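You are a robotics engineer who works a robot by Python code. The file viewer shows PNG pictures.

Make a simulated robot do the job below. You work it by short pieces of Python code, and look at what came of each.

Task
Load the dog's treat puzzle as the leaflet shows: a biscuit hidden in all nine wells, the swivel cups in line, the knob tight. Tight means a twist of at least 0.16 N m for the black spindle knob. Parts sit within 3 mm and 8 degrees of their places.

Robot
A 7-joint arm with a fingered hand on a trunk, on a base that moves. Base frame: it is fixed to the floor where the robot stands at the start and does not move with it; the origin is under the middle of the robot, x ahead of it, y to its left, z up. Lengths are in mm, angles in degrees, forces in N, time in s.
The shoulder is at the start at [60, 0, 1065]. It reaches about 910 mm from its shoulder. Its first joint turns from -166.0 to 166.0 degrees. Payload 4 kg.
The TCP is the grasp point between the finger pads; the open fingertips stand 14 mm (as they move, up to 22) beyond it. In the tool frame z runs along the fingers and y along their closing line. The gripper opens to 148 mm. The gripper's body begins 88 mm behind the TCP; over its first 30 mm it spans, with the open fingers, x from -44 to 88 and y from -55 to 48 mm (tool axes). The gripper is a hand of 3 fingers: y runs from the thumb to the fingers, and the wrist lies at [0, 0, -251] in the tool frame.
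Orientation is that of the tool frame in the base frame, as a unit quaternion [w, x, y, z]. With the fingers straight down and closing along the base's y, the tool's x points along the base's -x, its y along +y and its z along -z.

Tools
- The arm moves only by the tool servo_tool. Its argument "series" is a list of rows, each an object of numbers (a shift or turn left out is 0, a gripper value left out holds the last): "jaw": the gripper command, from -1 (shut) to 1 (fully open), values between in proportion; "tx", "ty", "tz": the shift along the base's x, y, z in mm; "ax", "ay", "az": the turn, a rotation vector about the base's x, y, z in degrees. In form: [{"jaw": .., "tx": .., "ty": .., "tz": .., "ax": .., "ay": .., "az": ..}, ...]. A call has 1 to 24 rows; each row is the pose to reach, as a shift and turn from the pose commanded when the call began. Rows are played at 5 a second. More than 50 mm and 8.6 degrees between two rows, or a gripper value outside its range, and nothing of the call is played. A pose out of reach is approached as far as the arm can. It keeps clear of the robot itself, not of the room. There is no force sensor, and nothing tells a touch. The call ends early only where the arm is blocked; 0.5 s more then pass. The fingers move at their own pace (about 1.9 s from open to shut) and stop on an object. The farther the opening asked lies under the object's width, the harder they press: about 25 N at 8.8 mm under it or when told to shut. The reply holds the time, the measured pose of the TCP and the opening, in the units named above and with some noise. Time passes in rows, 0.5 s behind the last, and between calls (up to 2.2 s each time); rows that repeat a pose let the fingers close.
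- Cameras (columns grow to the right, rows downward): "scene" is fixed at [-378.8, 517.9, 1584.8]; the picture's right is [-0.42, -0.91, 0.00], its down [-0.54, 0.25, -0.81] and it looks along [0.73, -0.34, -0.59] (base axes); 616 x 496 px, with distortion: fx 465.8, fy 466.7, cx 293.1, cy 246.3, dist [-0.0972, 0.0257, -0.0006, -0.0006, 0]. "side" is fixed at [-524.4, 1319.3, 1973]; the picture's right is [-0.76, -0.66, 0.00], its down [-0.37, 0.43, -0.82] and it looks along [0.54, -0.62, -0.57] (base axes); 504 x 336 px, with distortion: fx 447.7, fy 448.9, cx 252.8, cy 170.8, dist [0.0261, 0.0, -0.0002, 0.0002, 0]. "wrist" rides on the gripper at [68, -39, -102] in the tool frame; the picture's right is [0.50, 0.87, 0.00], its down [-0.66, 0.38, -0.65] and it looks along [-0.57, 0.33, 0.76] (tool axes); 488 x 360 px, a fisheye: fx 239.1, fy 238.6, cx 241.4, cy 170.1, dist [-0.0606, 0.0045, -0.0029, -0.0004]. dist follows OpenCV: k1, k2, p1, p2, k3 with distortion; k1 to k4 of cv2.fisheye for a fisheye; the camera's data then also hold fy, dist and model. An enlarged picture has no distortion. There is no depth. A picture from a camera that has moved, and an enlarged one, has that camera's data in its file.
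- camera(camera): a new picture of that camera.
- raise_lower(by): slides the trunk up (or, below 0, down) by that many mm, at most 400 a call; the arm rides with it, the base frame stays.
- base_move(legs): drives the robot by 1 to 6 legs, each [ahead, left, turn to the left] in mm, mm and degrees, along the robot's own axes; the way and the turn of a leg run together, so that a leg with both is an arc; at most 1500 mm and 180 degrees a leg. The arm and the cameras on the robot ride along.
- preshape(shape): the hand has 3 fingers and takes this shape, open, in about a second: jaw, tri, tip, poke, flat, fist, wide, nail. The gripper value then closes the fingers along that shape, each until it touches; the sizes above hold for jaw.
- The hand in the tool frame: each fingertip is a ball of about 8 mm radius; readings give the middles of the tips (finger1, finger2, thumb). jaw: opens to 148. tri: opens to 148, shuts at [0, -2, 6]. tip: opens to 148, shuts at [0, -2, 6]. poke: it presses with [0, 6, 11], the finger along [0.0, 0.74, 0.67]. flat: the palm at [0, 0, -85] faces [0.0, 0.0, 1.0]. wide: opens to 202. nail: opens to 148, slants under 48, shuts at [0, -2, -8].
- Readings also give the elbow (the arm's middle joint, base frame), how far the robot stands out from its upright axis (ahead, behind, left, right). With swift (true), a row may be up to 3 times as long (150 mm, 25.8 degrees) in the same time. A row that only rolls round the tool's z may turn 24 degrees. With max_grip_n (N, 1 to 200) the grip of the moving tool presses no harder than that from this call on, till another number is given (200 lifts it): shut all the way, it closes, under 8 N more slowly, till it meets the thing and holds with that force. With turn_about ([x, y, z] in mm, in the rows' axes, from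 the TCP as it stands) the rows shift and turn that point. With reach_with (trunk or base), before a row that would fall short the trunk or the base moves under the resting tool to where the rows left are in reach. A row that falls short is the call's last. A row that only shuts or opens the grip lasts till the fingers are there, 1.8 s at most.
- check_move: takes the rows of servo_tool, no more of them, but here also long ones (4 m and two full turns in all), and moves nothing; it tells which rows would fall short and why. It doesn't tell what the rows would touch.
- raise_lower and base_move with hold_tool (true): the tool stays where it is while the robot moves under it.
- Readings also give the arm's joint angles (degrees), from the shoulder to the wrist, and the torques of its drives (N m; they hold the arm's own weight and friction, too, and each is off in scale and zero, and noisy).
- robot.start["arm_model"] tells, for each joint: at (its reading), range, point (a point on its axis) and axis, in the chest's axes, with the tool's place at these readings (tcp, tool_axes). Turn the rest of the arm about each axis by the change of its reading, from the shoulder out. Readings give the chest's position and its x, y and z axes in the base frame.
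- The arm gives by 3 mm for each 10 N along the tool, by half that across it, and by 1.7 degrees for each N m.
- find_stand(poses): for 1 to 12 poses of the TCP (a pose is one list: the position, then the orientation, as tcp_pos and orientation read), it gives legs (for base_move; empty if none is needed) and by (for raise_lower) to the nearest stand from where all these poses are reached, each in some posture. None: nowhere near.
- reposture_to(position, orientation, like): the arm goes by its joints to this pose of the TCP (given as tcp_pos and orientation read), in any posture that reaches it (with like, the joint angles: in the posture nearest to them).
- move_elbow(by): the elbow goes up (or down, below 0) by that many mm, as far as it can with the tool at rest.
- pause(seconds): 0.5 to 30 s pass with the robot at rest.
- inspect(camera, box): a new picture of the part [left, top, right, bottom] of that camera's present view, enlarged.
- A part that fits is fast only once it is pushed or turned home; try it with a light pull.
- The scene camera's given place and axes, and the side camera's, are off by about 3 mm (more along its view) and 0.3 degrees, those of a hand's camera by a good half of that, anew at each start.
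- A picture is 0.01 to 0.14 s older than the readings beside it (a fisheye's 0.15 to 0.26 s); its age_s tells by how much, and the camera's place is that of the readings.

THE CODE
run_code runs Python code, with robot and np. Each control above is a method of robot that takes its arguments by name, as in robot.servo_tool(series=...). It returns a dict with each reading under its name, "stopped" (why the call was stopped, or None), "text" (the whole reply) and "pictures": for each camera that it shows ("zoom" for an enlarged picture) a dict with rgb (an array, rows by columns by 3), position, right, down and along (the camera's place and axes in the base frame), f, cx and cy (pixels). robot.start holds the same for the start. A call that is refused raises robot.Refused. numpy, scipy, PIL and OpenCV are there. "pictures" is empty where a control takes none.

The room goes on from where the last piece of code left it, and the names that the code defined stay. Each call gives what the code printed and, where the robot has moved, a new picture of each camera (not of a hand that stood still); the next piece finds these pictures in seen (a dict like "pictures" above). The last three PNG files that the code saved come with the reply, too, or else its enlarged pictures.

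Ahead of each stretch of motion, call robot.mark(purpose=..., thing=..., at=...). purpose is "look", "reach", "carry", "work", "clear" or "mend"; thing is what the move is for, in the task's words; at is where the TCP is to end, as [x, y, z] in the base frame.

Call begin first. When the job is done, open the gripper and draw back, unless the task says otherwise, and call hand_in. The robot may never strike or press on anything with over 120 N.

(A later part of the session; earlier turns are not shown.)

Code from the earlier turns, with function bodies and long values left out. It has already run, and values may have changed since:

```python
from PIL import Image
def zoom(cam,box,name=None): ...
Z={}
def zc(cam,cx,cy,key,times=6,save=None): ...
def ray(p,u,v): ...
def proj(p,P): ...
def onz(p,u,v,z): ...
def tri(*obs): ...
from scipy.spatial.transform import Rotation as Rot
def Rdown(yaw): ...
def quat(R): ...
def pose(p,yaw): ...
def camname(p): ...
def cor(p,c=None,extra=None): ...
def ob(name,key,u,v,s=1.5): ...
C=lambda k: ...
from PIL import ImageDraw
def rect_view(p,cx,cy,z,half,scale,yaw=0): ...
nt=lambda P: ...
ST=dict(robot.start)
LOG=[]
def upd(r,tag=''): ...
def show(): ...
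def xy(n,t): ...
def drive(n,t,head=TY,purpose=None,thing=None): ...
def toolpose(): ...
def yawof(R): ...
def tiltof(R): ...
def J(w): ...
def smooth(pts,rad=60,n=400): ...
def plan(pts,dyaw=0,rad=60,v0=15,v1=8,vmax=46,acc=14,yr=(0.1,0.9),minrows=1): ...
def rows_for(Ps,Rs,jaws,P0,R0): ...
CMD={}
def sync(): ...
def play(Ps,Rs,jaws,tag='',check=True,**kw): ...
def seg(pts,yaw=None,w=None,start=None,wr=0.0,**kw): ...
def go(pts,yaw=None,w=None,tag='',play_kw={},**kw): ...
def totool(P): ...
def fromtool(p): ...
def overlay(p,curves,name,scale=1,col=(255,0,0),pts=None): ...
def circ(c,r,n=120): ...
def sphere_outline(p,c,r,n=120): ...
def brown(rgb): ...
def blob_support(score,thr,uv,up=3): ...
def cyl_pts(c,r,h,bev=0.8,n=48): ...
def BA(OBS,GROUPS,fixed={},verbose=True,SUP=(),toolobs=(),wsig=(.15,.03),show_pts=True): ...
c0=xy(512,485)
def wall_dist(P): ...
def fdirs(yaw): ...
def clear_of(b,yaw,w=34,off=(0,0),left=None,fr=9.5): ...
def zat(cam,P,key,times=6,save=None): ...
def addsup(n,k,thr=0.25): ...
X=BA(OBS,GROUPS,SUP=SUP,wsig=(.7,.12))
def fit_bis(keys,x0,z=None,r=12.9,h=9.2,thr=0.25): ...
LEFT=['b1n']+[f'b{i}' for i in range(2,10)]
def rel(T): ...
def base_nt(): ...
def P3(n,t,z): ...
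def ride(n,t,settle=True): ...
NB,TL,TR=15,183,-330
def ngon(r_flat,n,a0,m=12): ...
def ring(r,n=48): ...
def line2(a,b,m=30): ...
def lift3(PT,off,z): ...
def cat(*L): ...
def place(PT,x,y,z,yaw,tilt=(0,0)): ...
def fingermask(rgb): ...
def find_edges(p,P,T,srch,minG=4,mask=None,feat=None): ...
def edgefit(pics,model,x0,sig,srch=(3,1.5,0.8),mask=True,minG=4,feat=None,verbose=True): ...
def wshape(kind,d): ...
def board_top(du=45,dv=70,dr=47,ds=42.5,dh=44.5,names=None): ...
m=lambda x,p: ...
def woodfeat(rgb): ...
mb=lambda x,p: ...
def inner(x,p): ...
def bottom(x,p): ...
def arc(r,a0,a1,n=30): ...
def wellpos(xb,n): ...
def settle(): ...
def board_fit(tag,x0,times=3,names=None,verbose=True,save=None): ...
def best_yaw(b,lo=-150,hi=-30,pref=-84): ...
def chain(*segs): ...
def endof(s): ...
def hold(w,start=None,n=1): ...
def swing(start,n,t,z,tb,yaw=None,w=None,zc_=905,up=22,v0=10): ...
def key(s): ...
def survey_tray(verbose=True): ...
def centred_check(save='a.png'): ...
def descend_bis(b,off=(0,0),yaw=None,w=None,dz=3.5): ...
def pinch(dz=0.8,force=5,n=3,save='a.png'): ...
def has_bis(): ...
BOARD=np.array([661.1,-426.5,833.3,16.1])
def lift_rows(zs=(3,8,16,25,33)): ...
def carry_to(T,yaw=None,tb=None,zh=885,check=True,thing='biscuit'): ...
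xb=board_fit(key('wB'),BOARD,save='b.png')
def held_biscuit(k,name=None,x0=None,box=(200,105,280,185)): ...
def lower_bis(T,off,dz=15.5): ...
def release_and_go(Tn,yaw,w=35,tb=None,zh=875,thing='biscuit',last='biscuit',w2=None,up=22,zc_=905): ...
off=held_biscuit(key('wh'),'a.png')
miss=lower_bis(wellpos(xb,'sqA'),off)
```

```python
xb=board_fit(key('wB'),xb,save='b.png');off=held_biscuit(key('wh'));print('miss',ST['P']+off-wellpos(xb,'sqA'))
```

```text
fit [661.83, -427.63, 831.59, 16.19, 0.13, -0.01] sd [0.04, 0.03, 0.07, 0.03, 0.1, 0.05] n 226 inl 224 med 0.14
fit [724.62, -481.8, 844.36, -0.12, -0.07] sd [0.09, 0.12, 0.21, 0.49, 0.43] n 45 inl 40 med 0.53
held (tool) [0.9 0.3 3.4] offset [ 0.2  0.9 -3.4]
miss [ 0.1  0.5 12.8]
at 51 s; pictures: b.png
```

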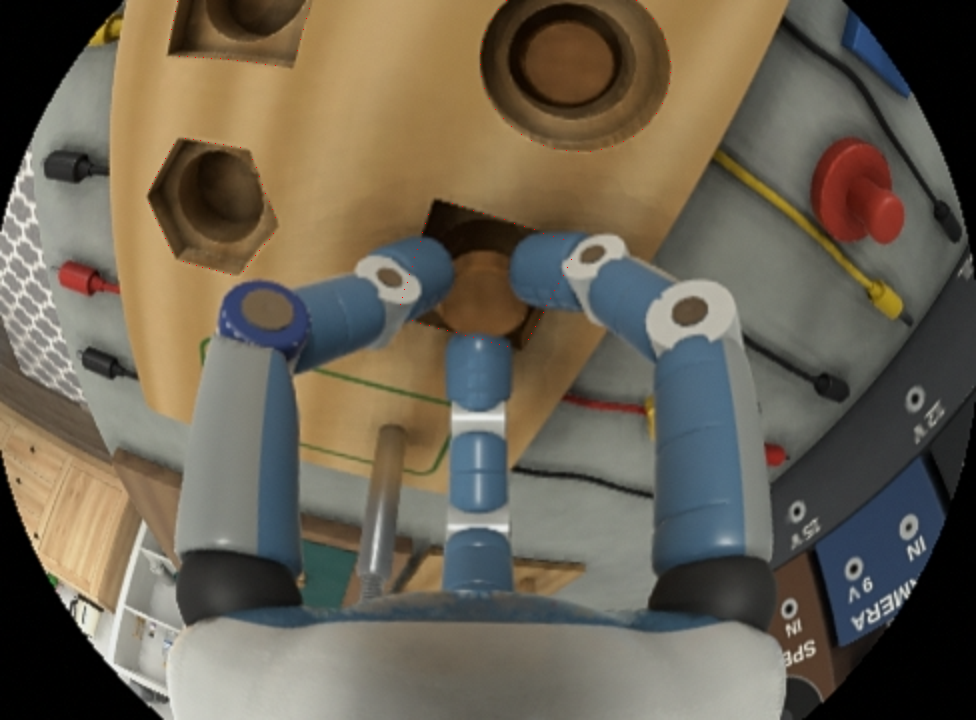

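```python
for b in LEFT: print(b,best_yaw(b))
release_and_go(X['b5'],best_yaw('b5')[0])
zc('side',300,122,'tmp',6,'b.png')
descend_bis('b5');
```

```text
b2 (-46.0, array([-8.9, 28. ,  4. ]))
b4 (-136.0, array([-2.6, 16.4,  4. ]))
b5 (-116.0, array([12.9,  1.3,  4. ]))
b6 (-106.0, array([30.7,  0.2,  4. ]))
b7 (-104.0, array([-1.9, -1.8,  4. ]))
b8 (-106.0, array([-8.1,  0.4,  4. ]))
b9 (-100.0, array([-10.2,  -7.5,   4. ]))
release+swing rows 20 clock 56.4 P [518.9 158.5 874.5] err [-2.32, -1.31, -0.46] yaw -116.02 tilt [0.02, 0.35] w 35.7 read-cam [ 1.   0.7 -0.7]
base n,t,h [ 13.  179.4] 16.1 clock 60.3
after ride P [375.3 640.8 877.4] nt [541.9 507.9] err [-2.67, 3.11, 2.45] yaw -115.99 cmd -115.90 tilt [0.16, 0.34] read-cam [1.1 1.4 0.1] w 35.7
b2 None 99
b4 [ -6.6 -11.4  -9. ] 8.77
b5 [-2.4  0.6  2.1] 0.15
b6 None 99
b7 [-4.8 -1.9 -3.2] 4.52
b8 [-2.4  0.5  2.7] 0.73
b9 [-2.   0.5  2.3] 0.34
zt 815.5357316798803 T [377.2 641.8 819. ] hand [375.3 640.8 877.4]
down b5 rows 5 clock 62.1 P [377.8 642.  820.4] err [0.57, 0.23, 1.38] yaw -115.98 tilt [-0.23, 0.01] w 35.7 read-cam [ 0.9 -0.6 -0.4]
t 62.1 tcp [378.7, 641.4, 820.0] w 35.7 tips [[22.7, 13.5, 6.3], [-22.4, 13.3, 5.9], [0.2, -25.9, 6.8]] 
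 j [-61.0, 64.7, -48.8, 72.2, 48.8, 64.2, 50.4] tq [-0.29, -16.54, -5.22, -3.87, 0.07, -0.16, -0.1] 
 base [-38.5, 175.5, 16.1] chest [-39.7, 177.6, 1068.9] elbow [115.6, 494.7, 1185.4]
between tips: [ 0.6 -0.9  9.6] 0.27
at 62 s; pictures: scene, wrist, side, b.png, a.png
```

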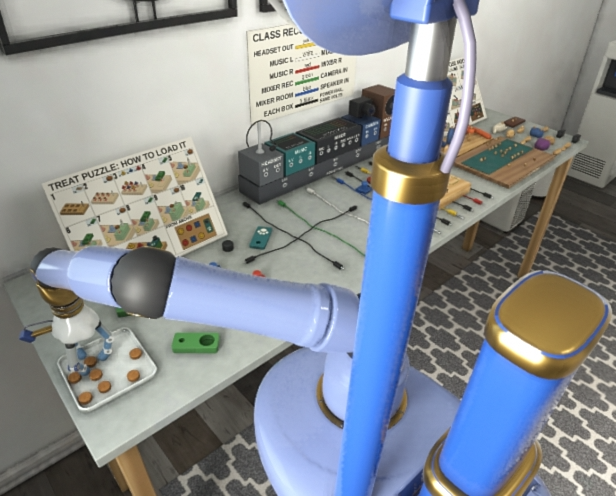

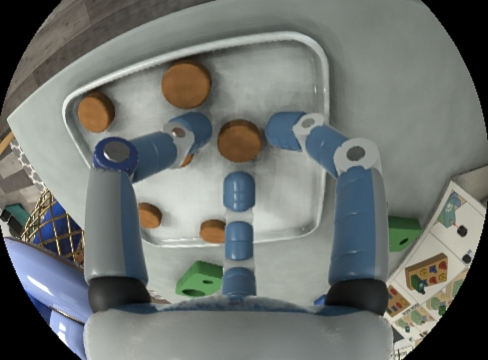

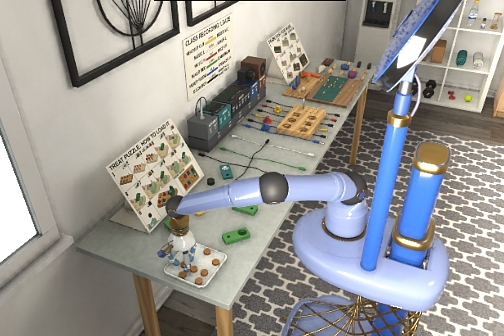

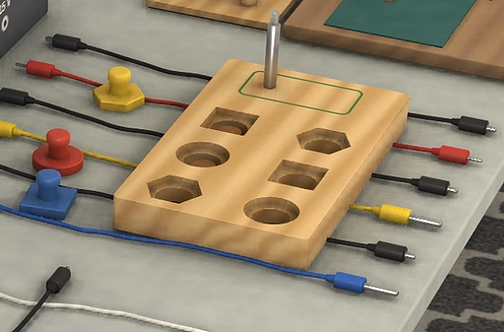

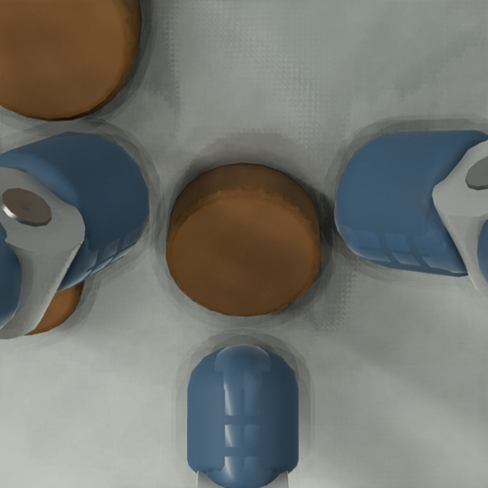

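```python
AM=robot.start['arm_model']
def fk(q):
    pts=np.array(AM['point'],float);ax=np.array(AM['axis'],float);tcp=np.array(AM['tcp'],float);Rt=np.array(AM['tool_axes'],float).T
    for i in range(7):
        R=Rot.from_rotvec(ax[i]/np.linalg.norm(ax[i])*(q[i]-AM['at'][i]),degrees=True);o=pts[i].copy()
        if i<6: pts[i+1:]=R.apply(pts[i+1:]-o)+o;ax[i+1:]=R.apply(ax[i+1:])
        tcp=R.apply(tcp-o)+o;Rt=R.as_matrix()@Rt
    return pts,ax,tcp,Rt
def lev(q):
    pts,ax,tcp,Rt=fk(q);g=np.array([0,0,-1.])
    f=lambda j,P: np.dot(ax[j],np.cross(P-pts[j],g))/1000
    return {j:np.array([f(j,pts[3]) if j<3 else 0,f(j,pts[5]),f(j,tcp),1]) for j in (1,2,3)},{j:-f(j,tcp) for j in (1,2,3)}
rows_=[(t,l) for t,l in LOG if 'joint torques' in l]
free=[l for t,l in rows_ if l['tcp_pos'][2]>830]
GM={}
for j in (1,2,3):
    A=np.array([lev(l['joint angles'])[0][j] for l in free]);y=np.array([l['joint torques'][j] for l in free])
    A=A[:,[0,1,3]];GM[j]=np.linalg.lstsq(A,y,rcond=None)[0];print(j,GM[j],'rms',np.round(np.std(y-A@GM[j]),2))
def fz(l=None):
    l=l or ST;A,Jz=lev(l['joint angles']);r=np.array([l['joint torques'][j]-A[j][[0,1,3]]@GM[j] for j in (1,2,3)]);Jv=np.array([Jz[j] for j in (1,2,3)])
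    return float(-(r@Jv)/(Jv@Jv))
for t,l in rows_: print(t,l['tcp_pos'][2],round(fz(l),1),end=' | ')
```

```text
1 [-20.9 -21.1   1.5] rms 0.29
2 [-22.9 -21.2   0.1] rms 0.15
3 [  0.  -17.4  -0.6] rms 0.24
 1139.3 -0.0 | drive 1139.4 -0.2 | hover b1 859.5 -0.3 |  859.6 0.2 | near b1 837.1 -0.4 |  837.3 0.1 | down b1 819.0 1.3 | pinch 819.4 3.9 |  818.7 3.0 | floor 816.3 6.4 |  816.6 7.4 | lift 849.9 0.4 | swing 887.5 -0.5 | drive 888.8 -0.2 | settle 893.0 0.3 | to well 848.6 0.4 | settle 848.5 -0.3 | release 848.7 1.3 | swing 873.1 -0.3 | drive 873.4 -0.3 | settle 877.3 0.2 | down b3 819.5 7.6 | pinch 818.8 5.1 | lift 849.8 -0.2 | swing 880.7 -0.3 | drive 881.1 -0.2 | settle 886.1 0.5 | to well 847.5 -0.1 | release+swing 873.8 -0.5 | drive 873.4 -0.2 | settle 877.5 0.4 | down b5 820.0 -0.6 |
at 62 s; pictures: none, as the robot has not moved
```

```python
def pinch(force=5,save='a.png',lat=(0,0)):
    F=fz();dz=-2.3 if F<1.2 else float(np.clip((F-4.5)*0.3,-1.2,1.5));print('F',F,'dz',dz)
    P=CMD['P']+[lat[0],lat[1],dz];R=CMD['R']
    play([P]*3,[R]*3,[None if dz<-1 else -1,-1,-1],tag='pinch',max_grip_n=force);t=np.array(ST['fingertips']);print('tips',t.tolist(),'r',np.hypot(t[:,0],t[:,1]),'F',round(fz(),1))
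    Z['tmp']=zoom('wrist',[185,95,295,205],save);return fz()
def sync():
    P,R=toolpose();CMD['P']=P.copy();CMD['P'][2]=(P[2]+ST['tcp_pos'][2])/2;CMD['R']=R
def descend_bis(b,off=(0,0),yaw=None,w=None,z=816.7):
    sync();M,zt=survey_tray();assert b in M,'not found'
    T=np.r_[M[b][:2]+off,z];print('zt',zt,'T',T,'hand',ST['P'])
    robot.mark(purpose='reach',thing='biscuit',at=[float(a) for a in T])
    go([[T[0],T[1],T[2]+32],T],yaw=yaw,w=w,tag='down '+b,rad=15,v0=12,v1=3,acc=6,yr=(0,0.6));print('F',round(fz(),1),'tips',ST['fingertips'])
    return centred_check()
F=pinch();assert F>2
LEFT.remove('b5')
carry_to(wellpos(BOARD,'hexB'),yaw=-84,zh=885)
xb=board_fit(key('wB'),BOARD,save='b.png');off=held_biscuit(key('wh'),'c.png')
```

```text
F -0.562638812678747 dz -2.3
pinch rows 3 clock 63.4 P [378.  640.5 818.3] err [0.73, -1.27, 1.6] yaw -116.04 tilt [-0.17, -0.07] w 22.6 read-cam [0.6 2.1 0.5]
tips [[16.1, 9.3, 6.0], [-16.6, 9.3, 5.9], [0.4, -19.2, 5.1]] r [18.6 19.  19.2] F 2.3
lift rows 5 clock 64.8 P [377.8 642.3 852.2] err [0.51, 0.45, 2.5] yaw -115.91 tilt [-0.17, -0.07] w 22.8 read-cam [ 0.   0.4 -0.6]
brown 0.43 r [18.6 18.4 17.8] tipz [6.  4.5 5.6]
swing rows 18 clock 69.0 P [491.9 -19.2 881.9] err [1.25, -0.63, 0.86] yaw -84.13 tilt [-0.11, 0.07] w 21.9 read-cam [-0.3  1.1  0.4]
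brown 0.45 r [18.5 18.4 18.5] tipz [4.7 4.6 6.2]
base n,t,h [  10.3 -324.9] 16.2 clock 72.6
after ride P [ 638.7 -505.9  885.7] nt [ 468.7 -666.5] err [7.07, -4.37, 4.69] yaw -84.01 cmd -83.90 tilt [-0.17, 0.01] read-cam [-0.2  2.1  1.2] w 22.9
brown 0.47 r [17.6 18.4 18.6] tipz [5.4 4.6 4.6]
fit [661.73, -428.25, 832.16, 16.28, 0.14, 0.01] sd [0.03, 0.02, 0.07, 0.02, 0.05, 0.04] n 497 inl 497 med 0.14
fit [637.75, -505.8, 881.78, -0.26, -0.31] sd [0.08, 0.1, 0.17, 0.54, 0.56] n 45 inl 44 med 0.32
held (tool) [ 0.2 -0.9  3.9] offset [-0.9  0.1 -3.9]
at 73 s; pictures: scene, wrist, side, a.png, b.png, c.png
```

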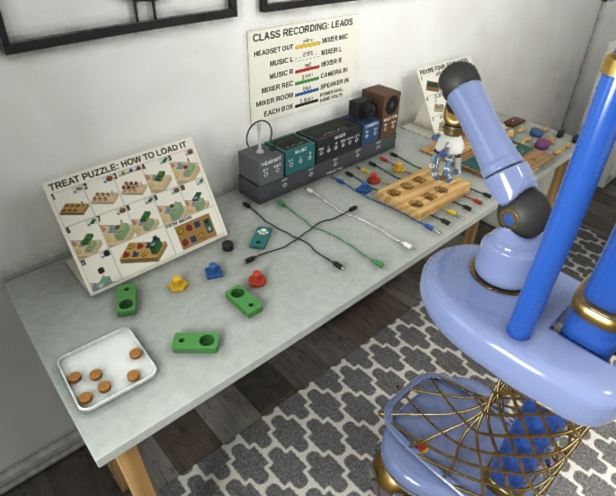

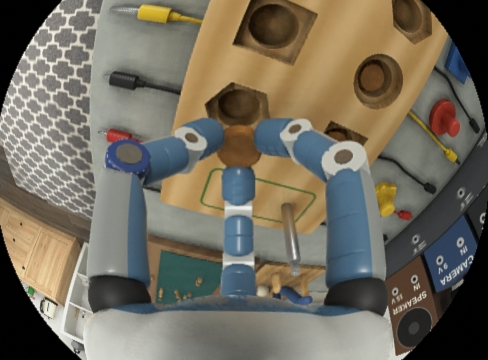

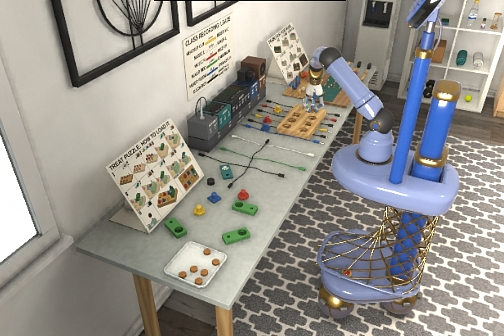

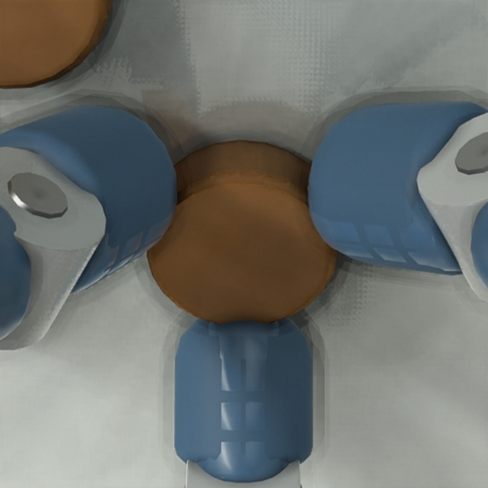

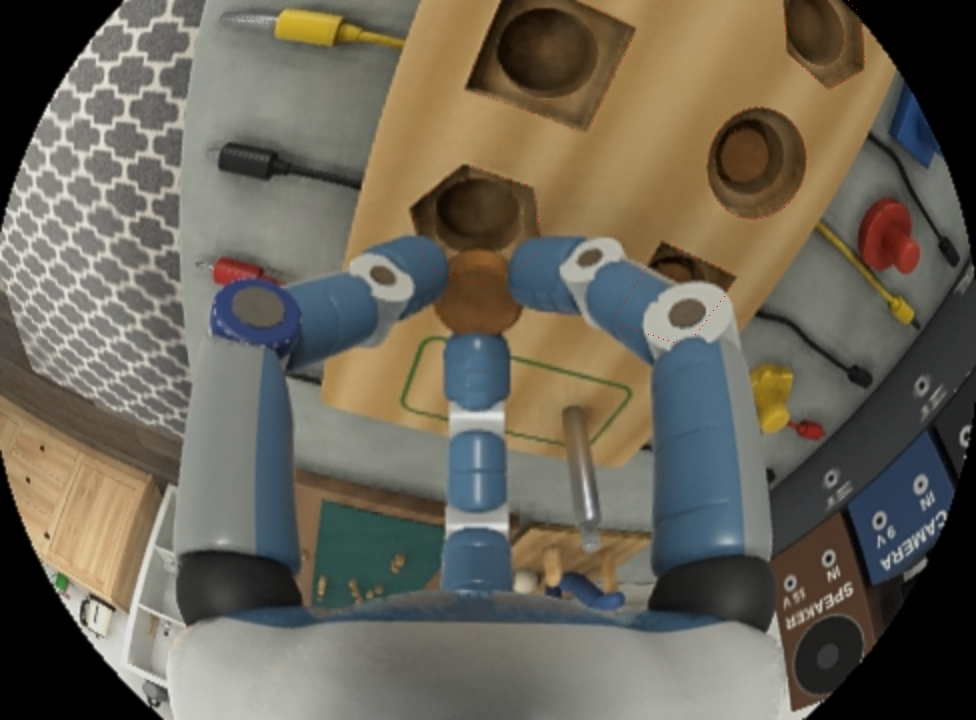

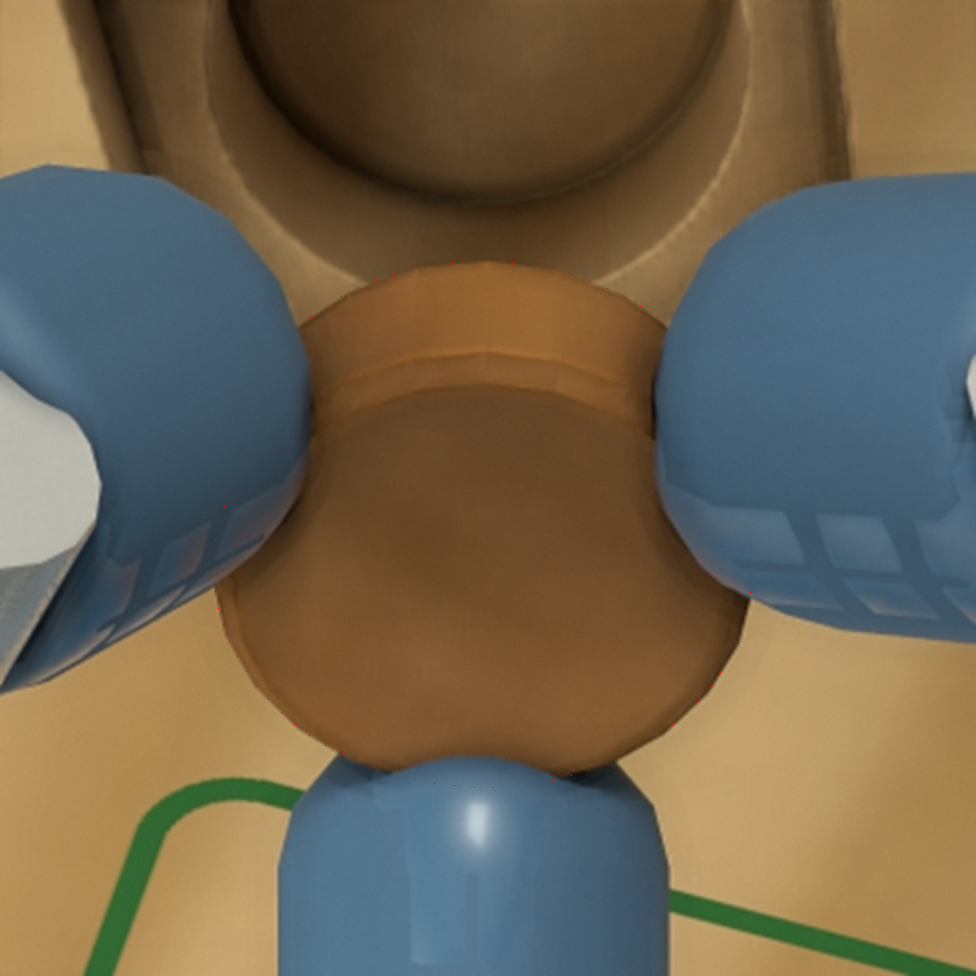

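```python
def deposit(well):
    global xb,off
    T=wellpos(xb,well);T[2]=833.2
    lower_bis(T,off)
    xb2=board_fit(key('wB'),xb);off2=held_biscuit(key('wh'),x0=totool(ST['P']+off));miss=ST['P']+off2-wellpos(xb2,well);print('visual miss',miss,'F',round(fz(),1))
    assert np.hypot(*miss[:2])<2.2
deposit('hexB')
for b in LEFT: print(b,best_yaw(b))
release_and_go(X['b6'],best_yaw('b6')[0])
zc('side',300,122,'tmp',6,'b.png')
descend_bis('b6');
```

```text
to well rows 5 clock 74.4 P [ 638.3 -508.4  849.5] err [-0.82, -0.17, 0.79] yaw -84.11 tilt [-0.31, 0.07] w 22.8 read-cam [ 1.1  3.2 -0.4]
miss [-0.8 -0.2  0.8] tq [-0.46, -14.48, -4.5, -4.23, 0.0, -0.14, -0.08]
fit [661.18, -428.66, 832.36, 16.14, 0.0, -0.05] sd [0.04, 0.02, 0.06, 0.02, 0.04, 0.06] n 365 inl 365 med 0.20
fit [637.07, -507.53, 846.3, -0.03, 0.31] sd [0.09, 0.15, 0.27, 0.44, 0.67] n 43 inl 31 med 0.49
held (tool) [ 1.  -1.1  3.2] offset [-1.2  0.8 -3.2]
visual miss [-0.4  0.9 13.9] F -0.7
b2 (-46.0, array([-8.9, 28. ,  4. ]))
b4 (-136.0, array([-2.6, 16.4,  4. ]))
b6 (-120.0, array([25.9,  6.4,  4. ]))
b7 (-104.0, array([-1.9, -1.8,  4. ]))
b8 (-106.0, array([-8.1,  0.4,  4. ]))
b9 (-100.0, array([-10.2,  -7.5,   4. ]))
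release+swing rows 20 clock 79.7 P [478.6 146.4 873.5] err [-0.72, 0.88, -1.49] yaw -119.90 tilt [-0.15, 0.09] w 35.3 read-cam [ 0.6  1.4 -0.3]
base n,t,h [ 17.5 181.9] 16.1 clock 83.8
after ride P [340.4 634.3 879.2] nt [506.5 511.5] err [-2.75, 1.86, 4.21] yaw -119.91 cmd -120.10 tilt [-0.08, -0.07] read-cam [ 1.3 -0.5  0.4] w 35.3
b2 [-1.7 -1.4 -2.9] 4.6
b4 [-2.3  1.4  0.1] 0.33
b6 [-2.4  1.2 -0.2] 0.15
b7 None 99
b8 [-2.4  1.  -0.2] 0.65
b9 [-2.1  0.9 -0.2] 0.38
zt 813.0065024988023 T [337.2 634.8 816.7] hand [340.4 634.3 879.2]
down b6 rows 6 clock 85.7 P [339.5 634.4 818.9] err [2.24, -0.48, 2.17] yaw -119.90 tilt [-0.05, -0.23] w 35.9 read-cam [-1.6 -1.1  0. ]
F 6.0 tips [[21.8, 12.1, 6.2], [-21.2, 11.7, 6.0], [0.2, -24.6, 5.0]]
between tips: [ 0.2 -0.6  7.8] 0.26
at 86 s; pictures: scene, wrist, side, b.png, a.png
```

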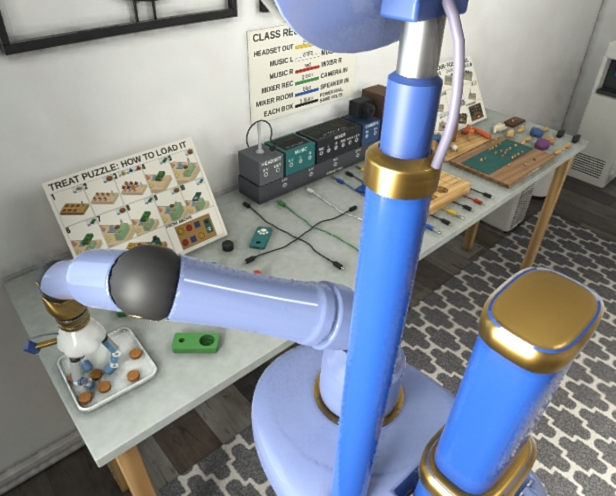

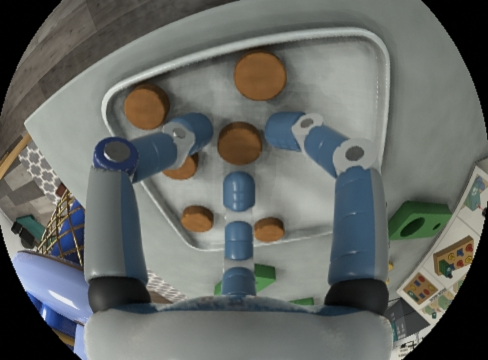

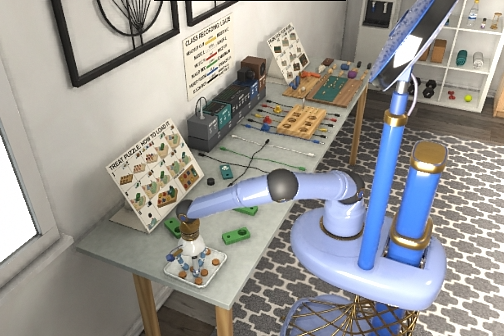

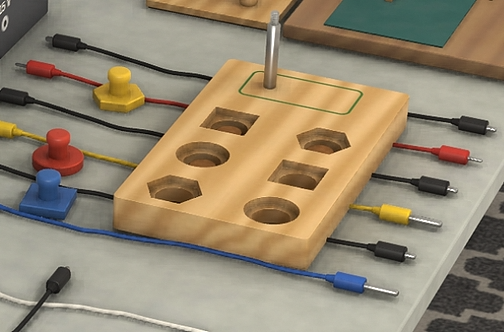

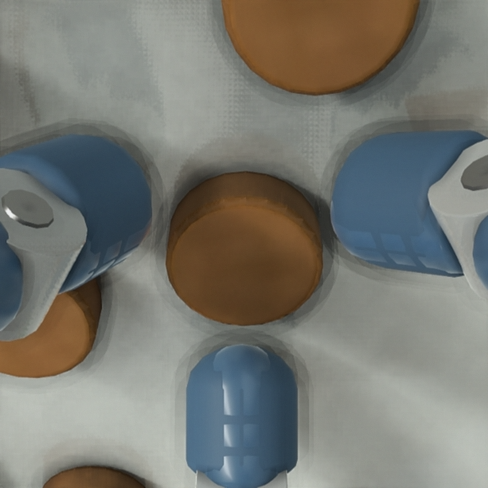

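```python
F=pinch();assert F>1.8
LEFT.remove('b6')
carry_to(wellpos(BOARD,'sqB'),yaw=-100,zh=885,check=False)
xb=board_fit(key('wB'),BOARD,save='b.png');off=held_biscuit(key('wh'),'c.png')
deposit('sqB')
for b in LEFT: print(b,best_yaw(b))
```

```text
F 5.957186544594678 dz 0.43715596337840334
pinch rows 3 clock 86.8 P [337.9 632.2 819.1] err [0.67, -2.64, 2.01] yaw -119.85 tilt [-0.03, -0.21] w 23.1 read-cam [ 0.3  1.8 -1.1]
tips [[15.7, 8.7, 5.9], [-15.8, 9.0, 6.3], [-0.4, -18.9, 5.5]] r [17.9 18.2 18.9] F 5.8
lift+swing rows 22 clock 91.7 P [475.3  50.4 880.8] err [0.49, -1.94, -0.18] yaw -99.98 tilt [0.01, 0.15] w 23.4 read-cam [ 0.7  1.5 -0.5]
brown 0.44 r [18.3 18.1 17.4] tipz [5.1 5.7 4.6]
base n,t,h [  18.  -330.1] 15.7 clock 95.2
after ride P [ 616.8 -444.2  884.6] nt [ 465.3 -601.1] err [-2.92, -2.51, 3.57] yaw -100.27 cmd -100.40 tilt [-0.1, 0.12] read-cam [ 0.4  0.1 -0.6] w 22.7
brown 0.46 r [17.7 17.3 19.4] tipz [5.  5.8 5.9]
fit [660.69, -427.62, 832.15, 16.18, 0.03, 0.09] sd [0.03, 0.03, 0.06, 0.02, 0.04, 0.07] n 444 inl 444 med 0.15
fit [615.29, -443.39, 880.68, -0.99, -1.23] sd [0.08, 0.1, 0.2, 0.81, 0.75] n 46 inl 45 med 0.28
held (tool) [ 0.5 -1.7  3.9] offset [-1.5  0.8 -3.9]
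to well rows 4 clock 97.0 P [ 619.5 -441.9  849.2] err [0.46, -0.97, 0.53] yaw -100.22 tilt [-0.13, 0.07] w 21.8 read-cam [-0.6  1.6 -0.9]
miss [ 0.5 -1.   0.5] tq [0.18, -12.29, -4.1, -4.56, 0.04, -0.15, -0.09]
fit [661.76, -427.67, 832.99, 16.24, 0.01, -0.0] sd [0.03, 0.03, 0.05, 0.02, 0.03, 0.04] n 288 inl 287 med 0.16
fit [618.46, -440.85, 845.47, -0.06, -0.17] sd [0.07, 0.11, 0.2, 0.45, 0.47] n 44 inl 35 med 0.42
held (tool) [ 0.9 -1.2  3.8] offset [-1.   1.1 -3.8]
visual miss [-0.1 -0.6 12.5] F -0.2
b2 (-46.0, array([-8.9, 28. ,  4. ]))
b4 (-136.0, array([-2.6, 16.4,  4. ]))
b7 (-122.0, array([2.8, 3.3, 4. ]))
b8 (-106.0, array([-8.1, 20.3,  4. ]))
b9 (-100.0, array([-10.2,  -7.5,   4. ]))
at 97 s; pictures: scene, wrist, side, a.png, b.png, c.png
```

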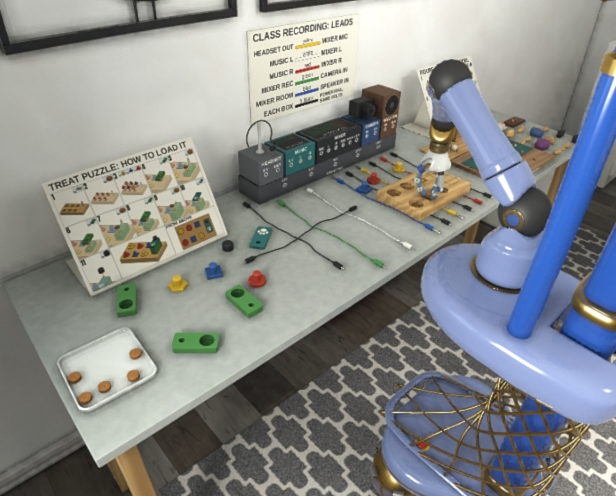

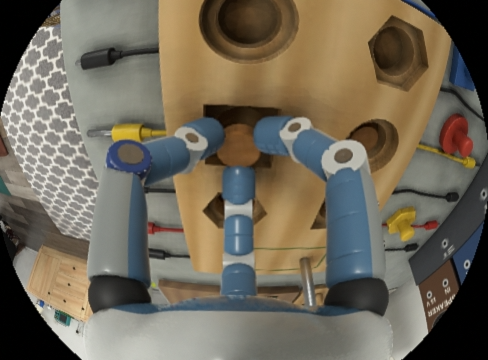

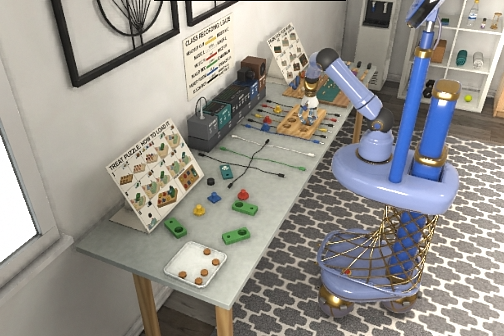

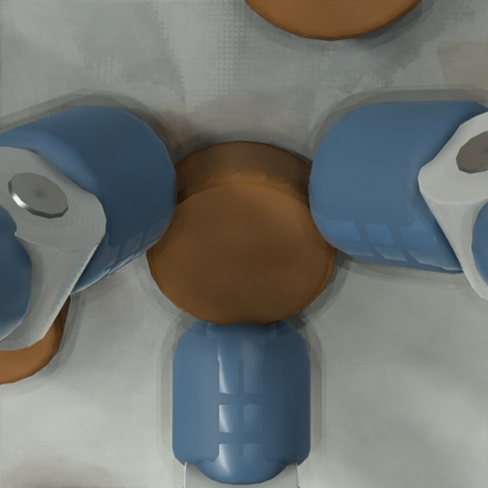

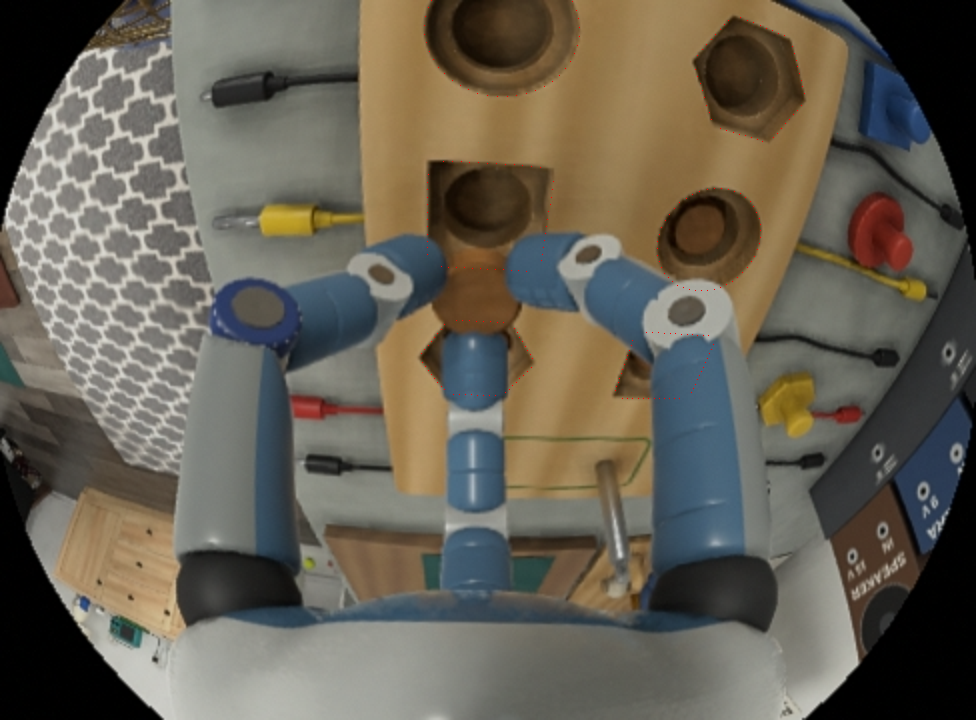

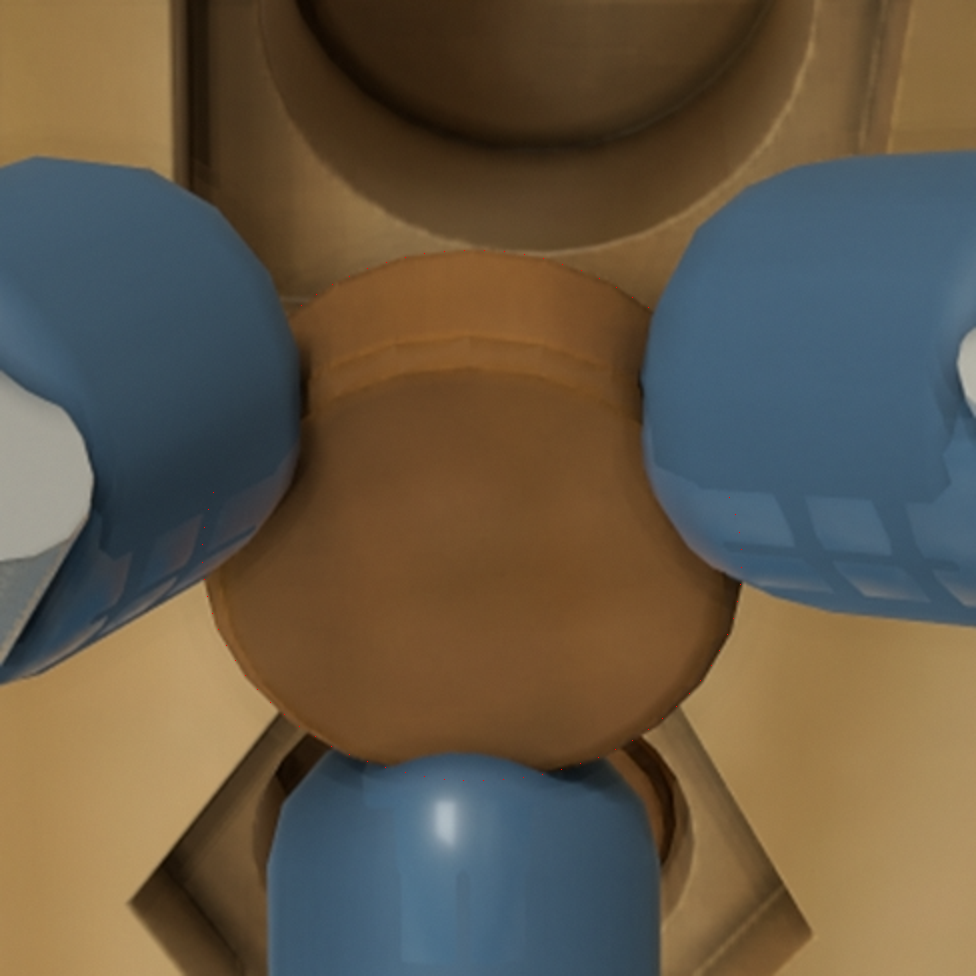

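```python
release_and_go(X['b7'],-124)
zc('side',300,122,'tmp',6,'b.png')
descend_bis('b7',off=xy(0.7,0));
```

```text
release+swing rows 18 clock 101.8 P [449.5 131.2 874.7] err [0.23, 1.02, -0.33] yaw -124.13 tilt [-0.06, -0.05] w 35.6 read-cam [-1.8 -0.7 -0.2]
base n,t,h [ 12.  177.7] 15.9 clock 106.1
after ride P [300.1 619.6 879. ] nt [463.7 508.8] err [2.23, 3.44, 4.03] yaw -124.05 cmd -123.80 tilt [0.07, 0.14] read-cam [-1.4  0.1  1.2] w 35.6
b2 [-0.  -2.6 -3. ] 5.45
b4 [-0.8  0.  -0.7] 0.39
b7 [-0.8  0.  -0.8] 0.2
b8 [-1.9  1.   3.1] 4.84
b9 [-0.5  0.  -0. ] 0.49
zt 812.5379270041328 T [300.6 621.3 816.7] hand [300.1 619.6 879. ]
down b7 rows 6 clock 108.3 P [299.1 621.7 818.9] err [-1.56, 0.36, 2.24] yaw -124.12 tilt [0.13, 0.18] w 36.4 read-cam [ 0.8  0.1 -0.4]
F 6.3 tips [[22.0, 12.5, 4.8], [-21.8, 13.5, 5.2], [-0.4, -24.0, 6.5]]
between tips: [-0.2 -1.7  5.5] 0.35
at 108 s; pictures: scene, wrist, side, b.png, a.png
```

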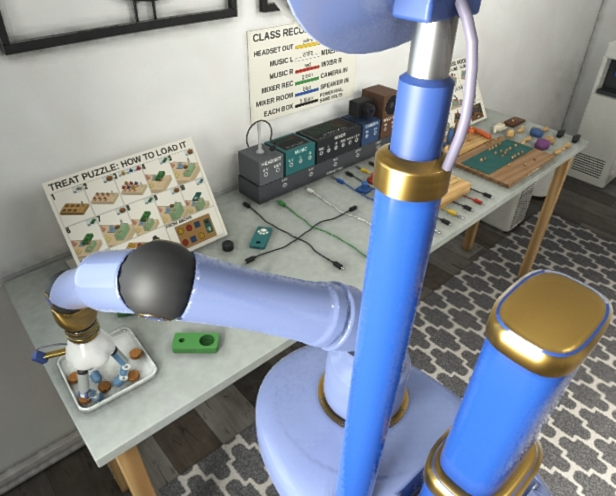

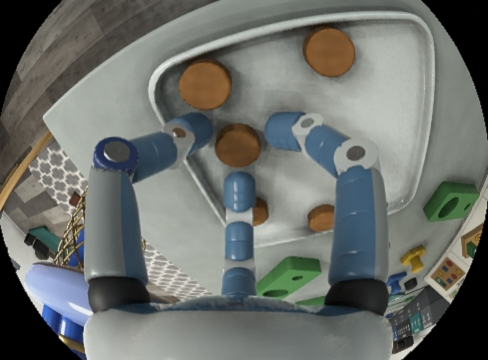

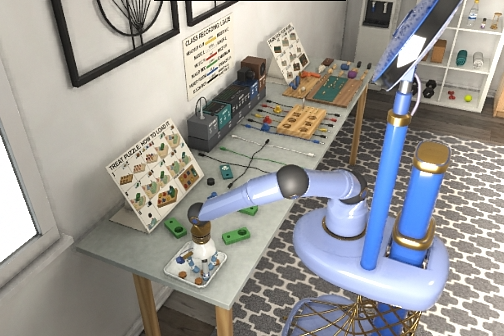

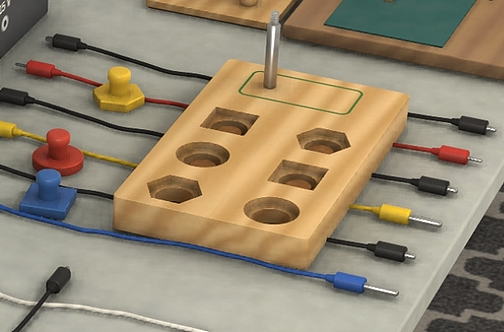

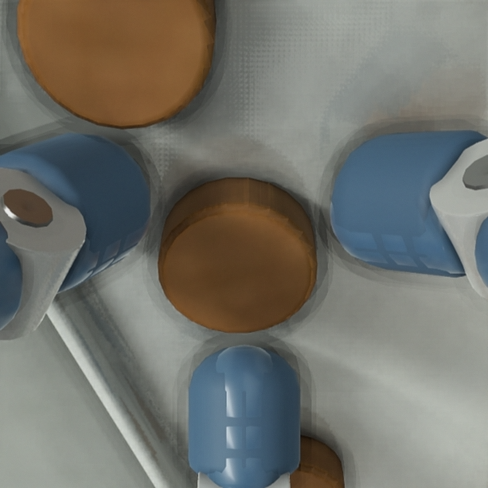

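```python
F=pinch();assert F>1.8
LEFT.remove('b7')
carry_to(wellpos(BOARD,'hexA'),yaw=-115,zh=885,check=False)
xb=board_fit(key('wB'),BOARD,save='b.png');off=held_biscuit(key('wh'),'c.png')
deposit('hexA')
for b in LEFT: print(b,best_yaw(b))
print(clear_of('b4',-136,off=xy(3.5,0),fr=10.5))
```

```text
F 6.280404288945503 dz 0.5341212866836509
pinch rows 3 clock 109.4 P [298.4 621.7 818.1] err [-2.24, 0.32, 0.89] yaw -124.10 tilt [0.22, 0.24] w 22.2 read-cam [0.1 2.2 0.3]
tips [[15.8, 8.6, 4.7], [-15.9, 8.2, 5.2], [0.2, -17.4, 6.5]] r [18.  17.9 17.4] F 6.3
lift+swing rows 20 clock 113.8 P [536.1 138.  880.2] err [-1.85, -1.01, -0.8] yaw -115.22 tilt [-0.15, -0.05] w 22.2 read-cam [ 1.2  0.8 -0.2]
brown 0.44 r [18.  17.4 17.2] tipz [4.7 5.2 4.9]
base n,t,h [  14.7 -329. ] 15.9 clock 117.4
after ride P [ 683.8 -348.   885.8] nt [ 556.8 -527.9] err [-0.44, -2.39, 4.75] yaw -115.36 cmd -115.00 tilt [-0.24, -0.22] read-cam [-0.5 -0.3  0. ] w 22.0
brown 0.46 r [18.  17.4 17.2] tipz [4.7 5.2 4.9]
fit [660.43, -426.13, 833.9, 16.09, 0.01, 0.0] sd [0.03, 0.06, 0.07, 0.02, 0.03, 0.03] n 543 inl 543 med 0.11
fit [683.53, -347.13, 881.89, -0.19, -0.82] sd [0.09, 0.13, 0.19, 0.49, 0.91] n 43 inl 42 med 0.42
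held (tool) [ 0.7 -0.6  3.9] offset [-0.2  0.9 -3.9]
to well rows 5 clock 119.2 P [ 684.5 -347.7  848. ] err [-0.03, -0.44, -0.71] yaw -115.26 tilt [-0.19, -0.19] w 22.0 read-cam [0.2 0.3 0. ]
miss [-0.  -0.4 -0.7] tq [-0.18, -13.62, -4.37, -4.4, 0.07, -0.15, -0.05]
fit [661.13, -426.64, 832.81, 16.11, 0.09, -0.04] sd [0.05, 0.08, 0.06, 0.05, 0.04, 0.05] n 438 inl 438 med 0.13
fit [684.36, -346.63, 844.56, 0.39, 0.13] sd [0.06, 0.18, 0.32, 0.74, 0.45] n 48 inl 41 med 0.33
held (tool) [ 0.9 -0.6  3.4] offset [-0.1  1.1 -3.4]
visual miss [-0.6  0.3 11.8] F 0.7
b2 (-46.0, array([-8.9, 28. ,  4. ]))
b4 (-136.0, array([-2.6, 16.4,  4. ]))
b8 (-106.0, array([-8.1, 20.3,  4. ]))
b9 (-100.0, array([-10.2,  22.1,   4. ]))
(np.float64(1.4308600974984245), np.float64(14.63810474513582), np.float64(2.307135571307434))
at 119 s; pictures: scene, wrist, side, a.png, b.png, c.png
```

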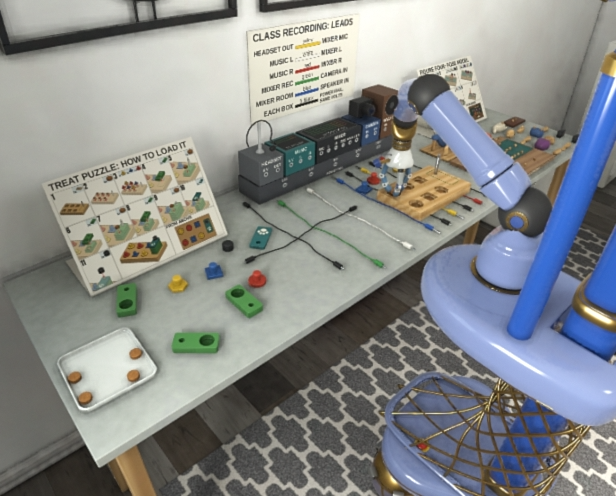

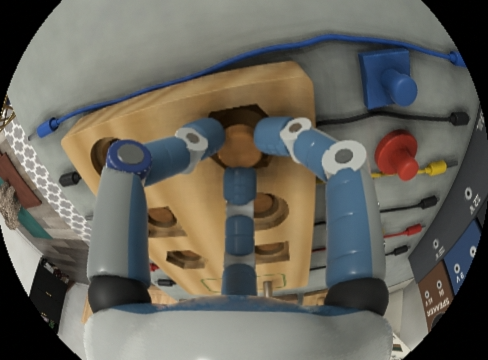

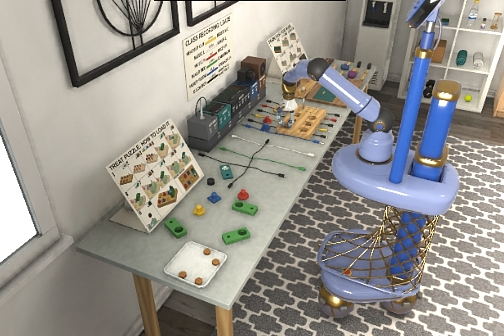

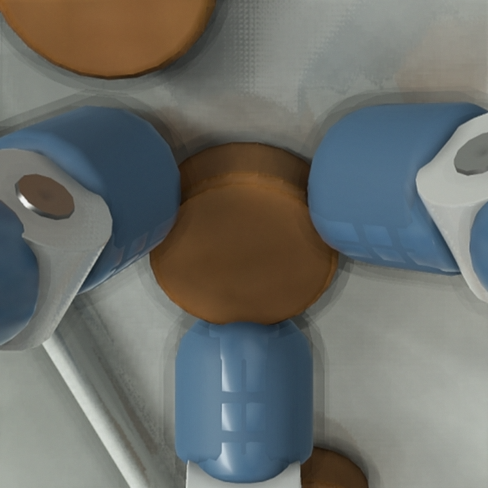

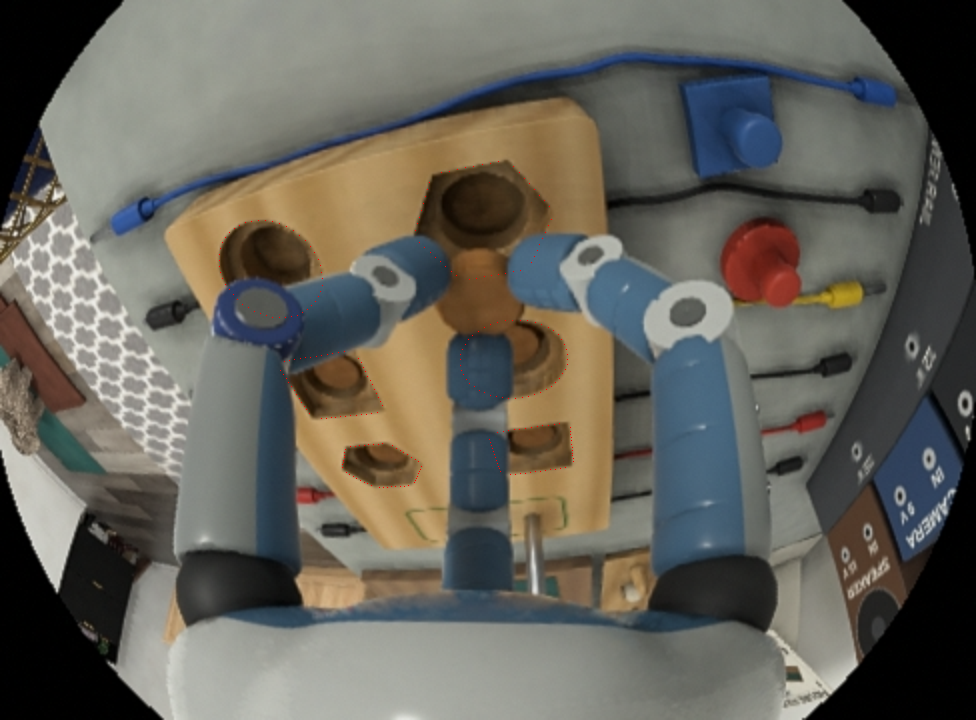

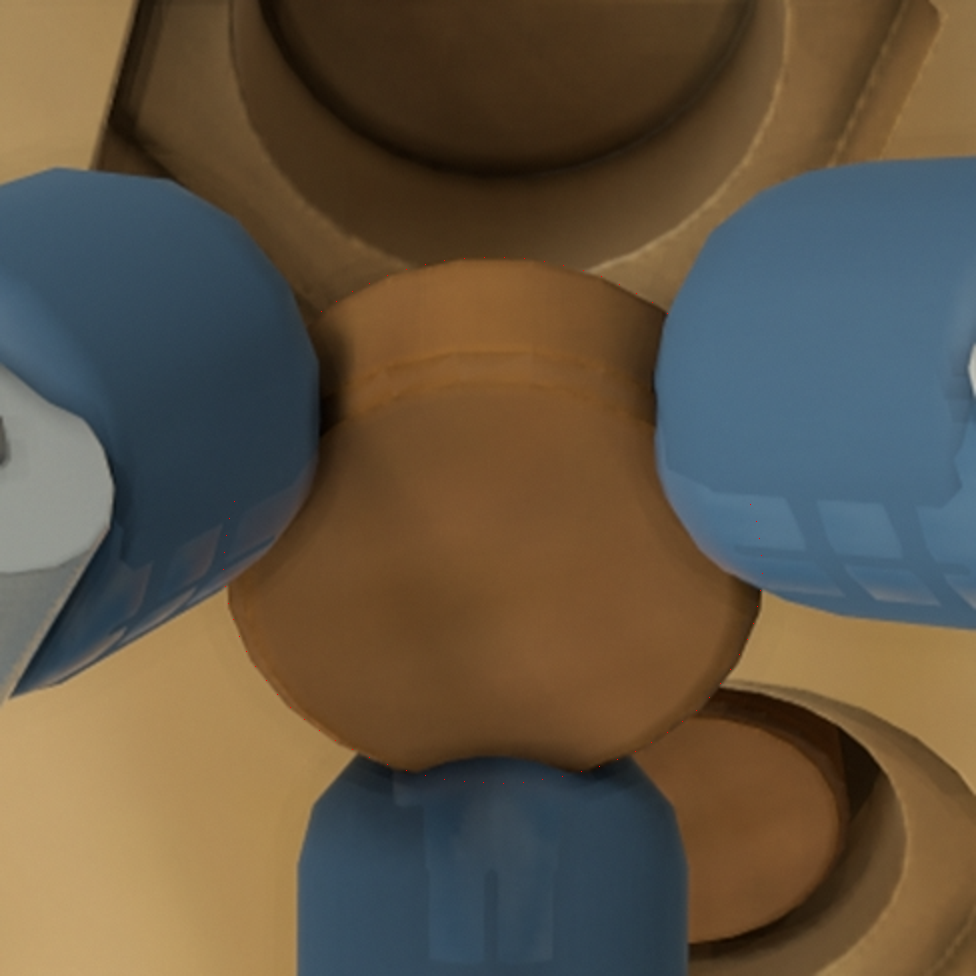

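```python
for n in ['B2','R2','Y2']: zat('wrist',X[n]-[0,0,18],'wP_'+n,4)
release_and_go(X['b4']+np.r_[xy(4,0),0],-136,w=34)
M,zt=survey_tray()
Z['wT']=zoom('wrist',[130,0,400,200])
a=rect_view(C('wT'),*c0,zt,100,5,16.5);im=Image.fromarray(a);d=ImageDraw.Draw(im)
sh=np.mean([M[n][:2]-X[n][:2] for n in M],0);print(sh)
g=np.stack(np.meshgrid(np.arange(1000),np.arange(1000)),-1);Pg=c0+xy(1,0)*(-(g[...,1:2]-499.5)/5)+xy(0,1)*(-(g[...,0:1]-499.5)/5)
wd=wall_dist(Pg-sh);a2=a.copy();a2[np.abs(wd)<0.12]=[255,0,0];Image.fromarray(a2).save('a.png')
```

```text
release+swing rows 16 clock 123.7 P [452.8  69.1 872.5] err [-1.55, -2.3, -2.51] yaw -135.86 tilt [-0.32, -0.09] w 33.8 read-cam [1.1 0.1 0.5]
base n,t,h [ 17.1 176. ] 15.8 clock 127.8
after ride P [309.  557.5 878.6] nt [454.6 446.8] err [-5.07, 2.26, 3.62] yaw -135.83 cmd -136.10 tilt [-0.12, -0.09] read-cam [ 1.1  2.6 -1.4] w 33.8
b2 [-2.4 -2.  -2. ] 5.63
b4 [-3.  -0.8  1. ] 0.19
[-3.  -0.9]
at 128 s; pictures: scene, wrist, side, a.png
```

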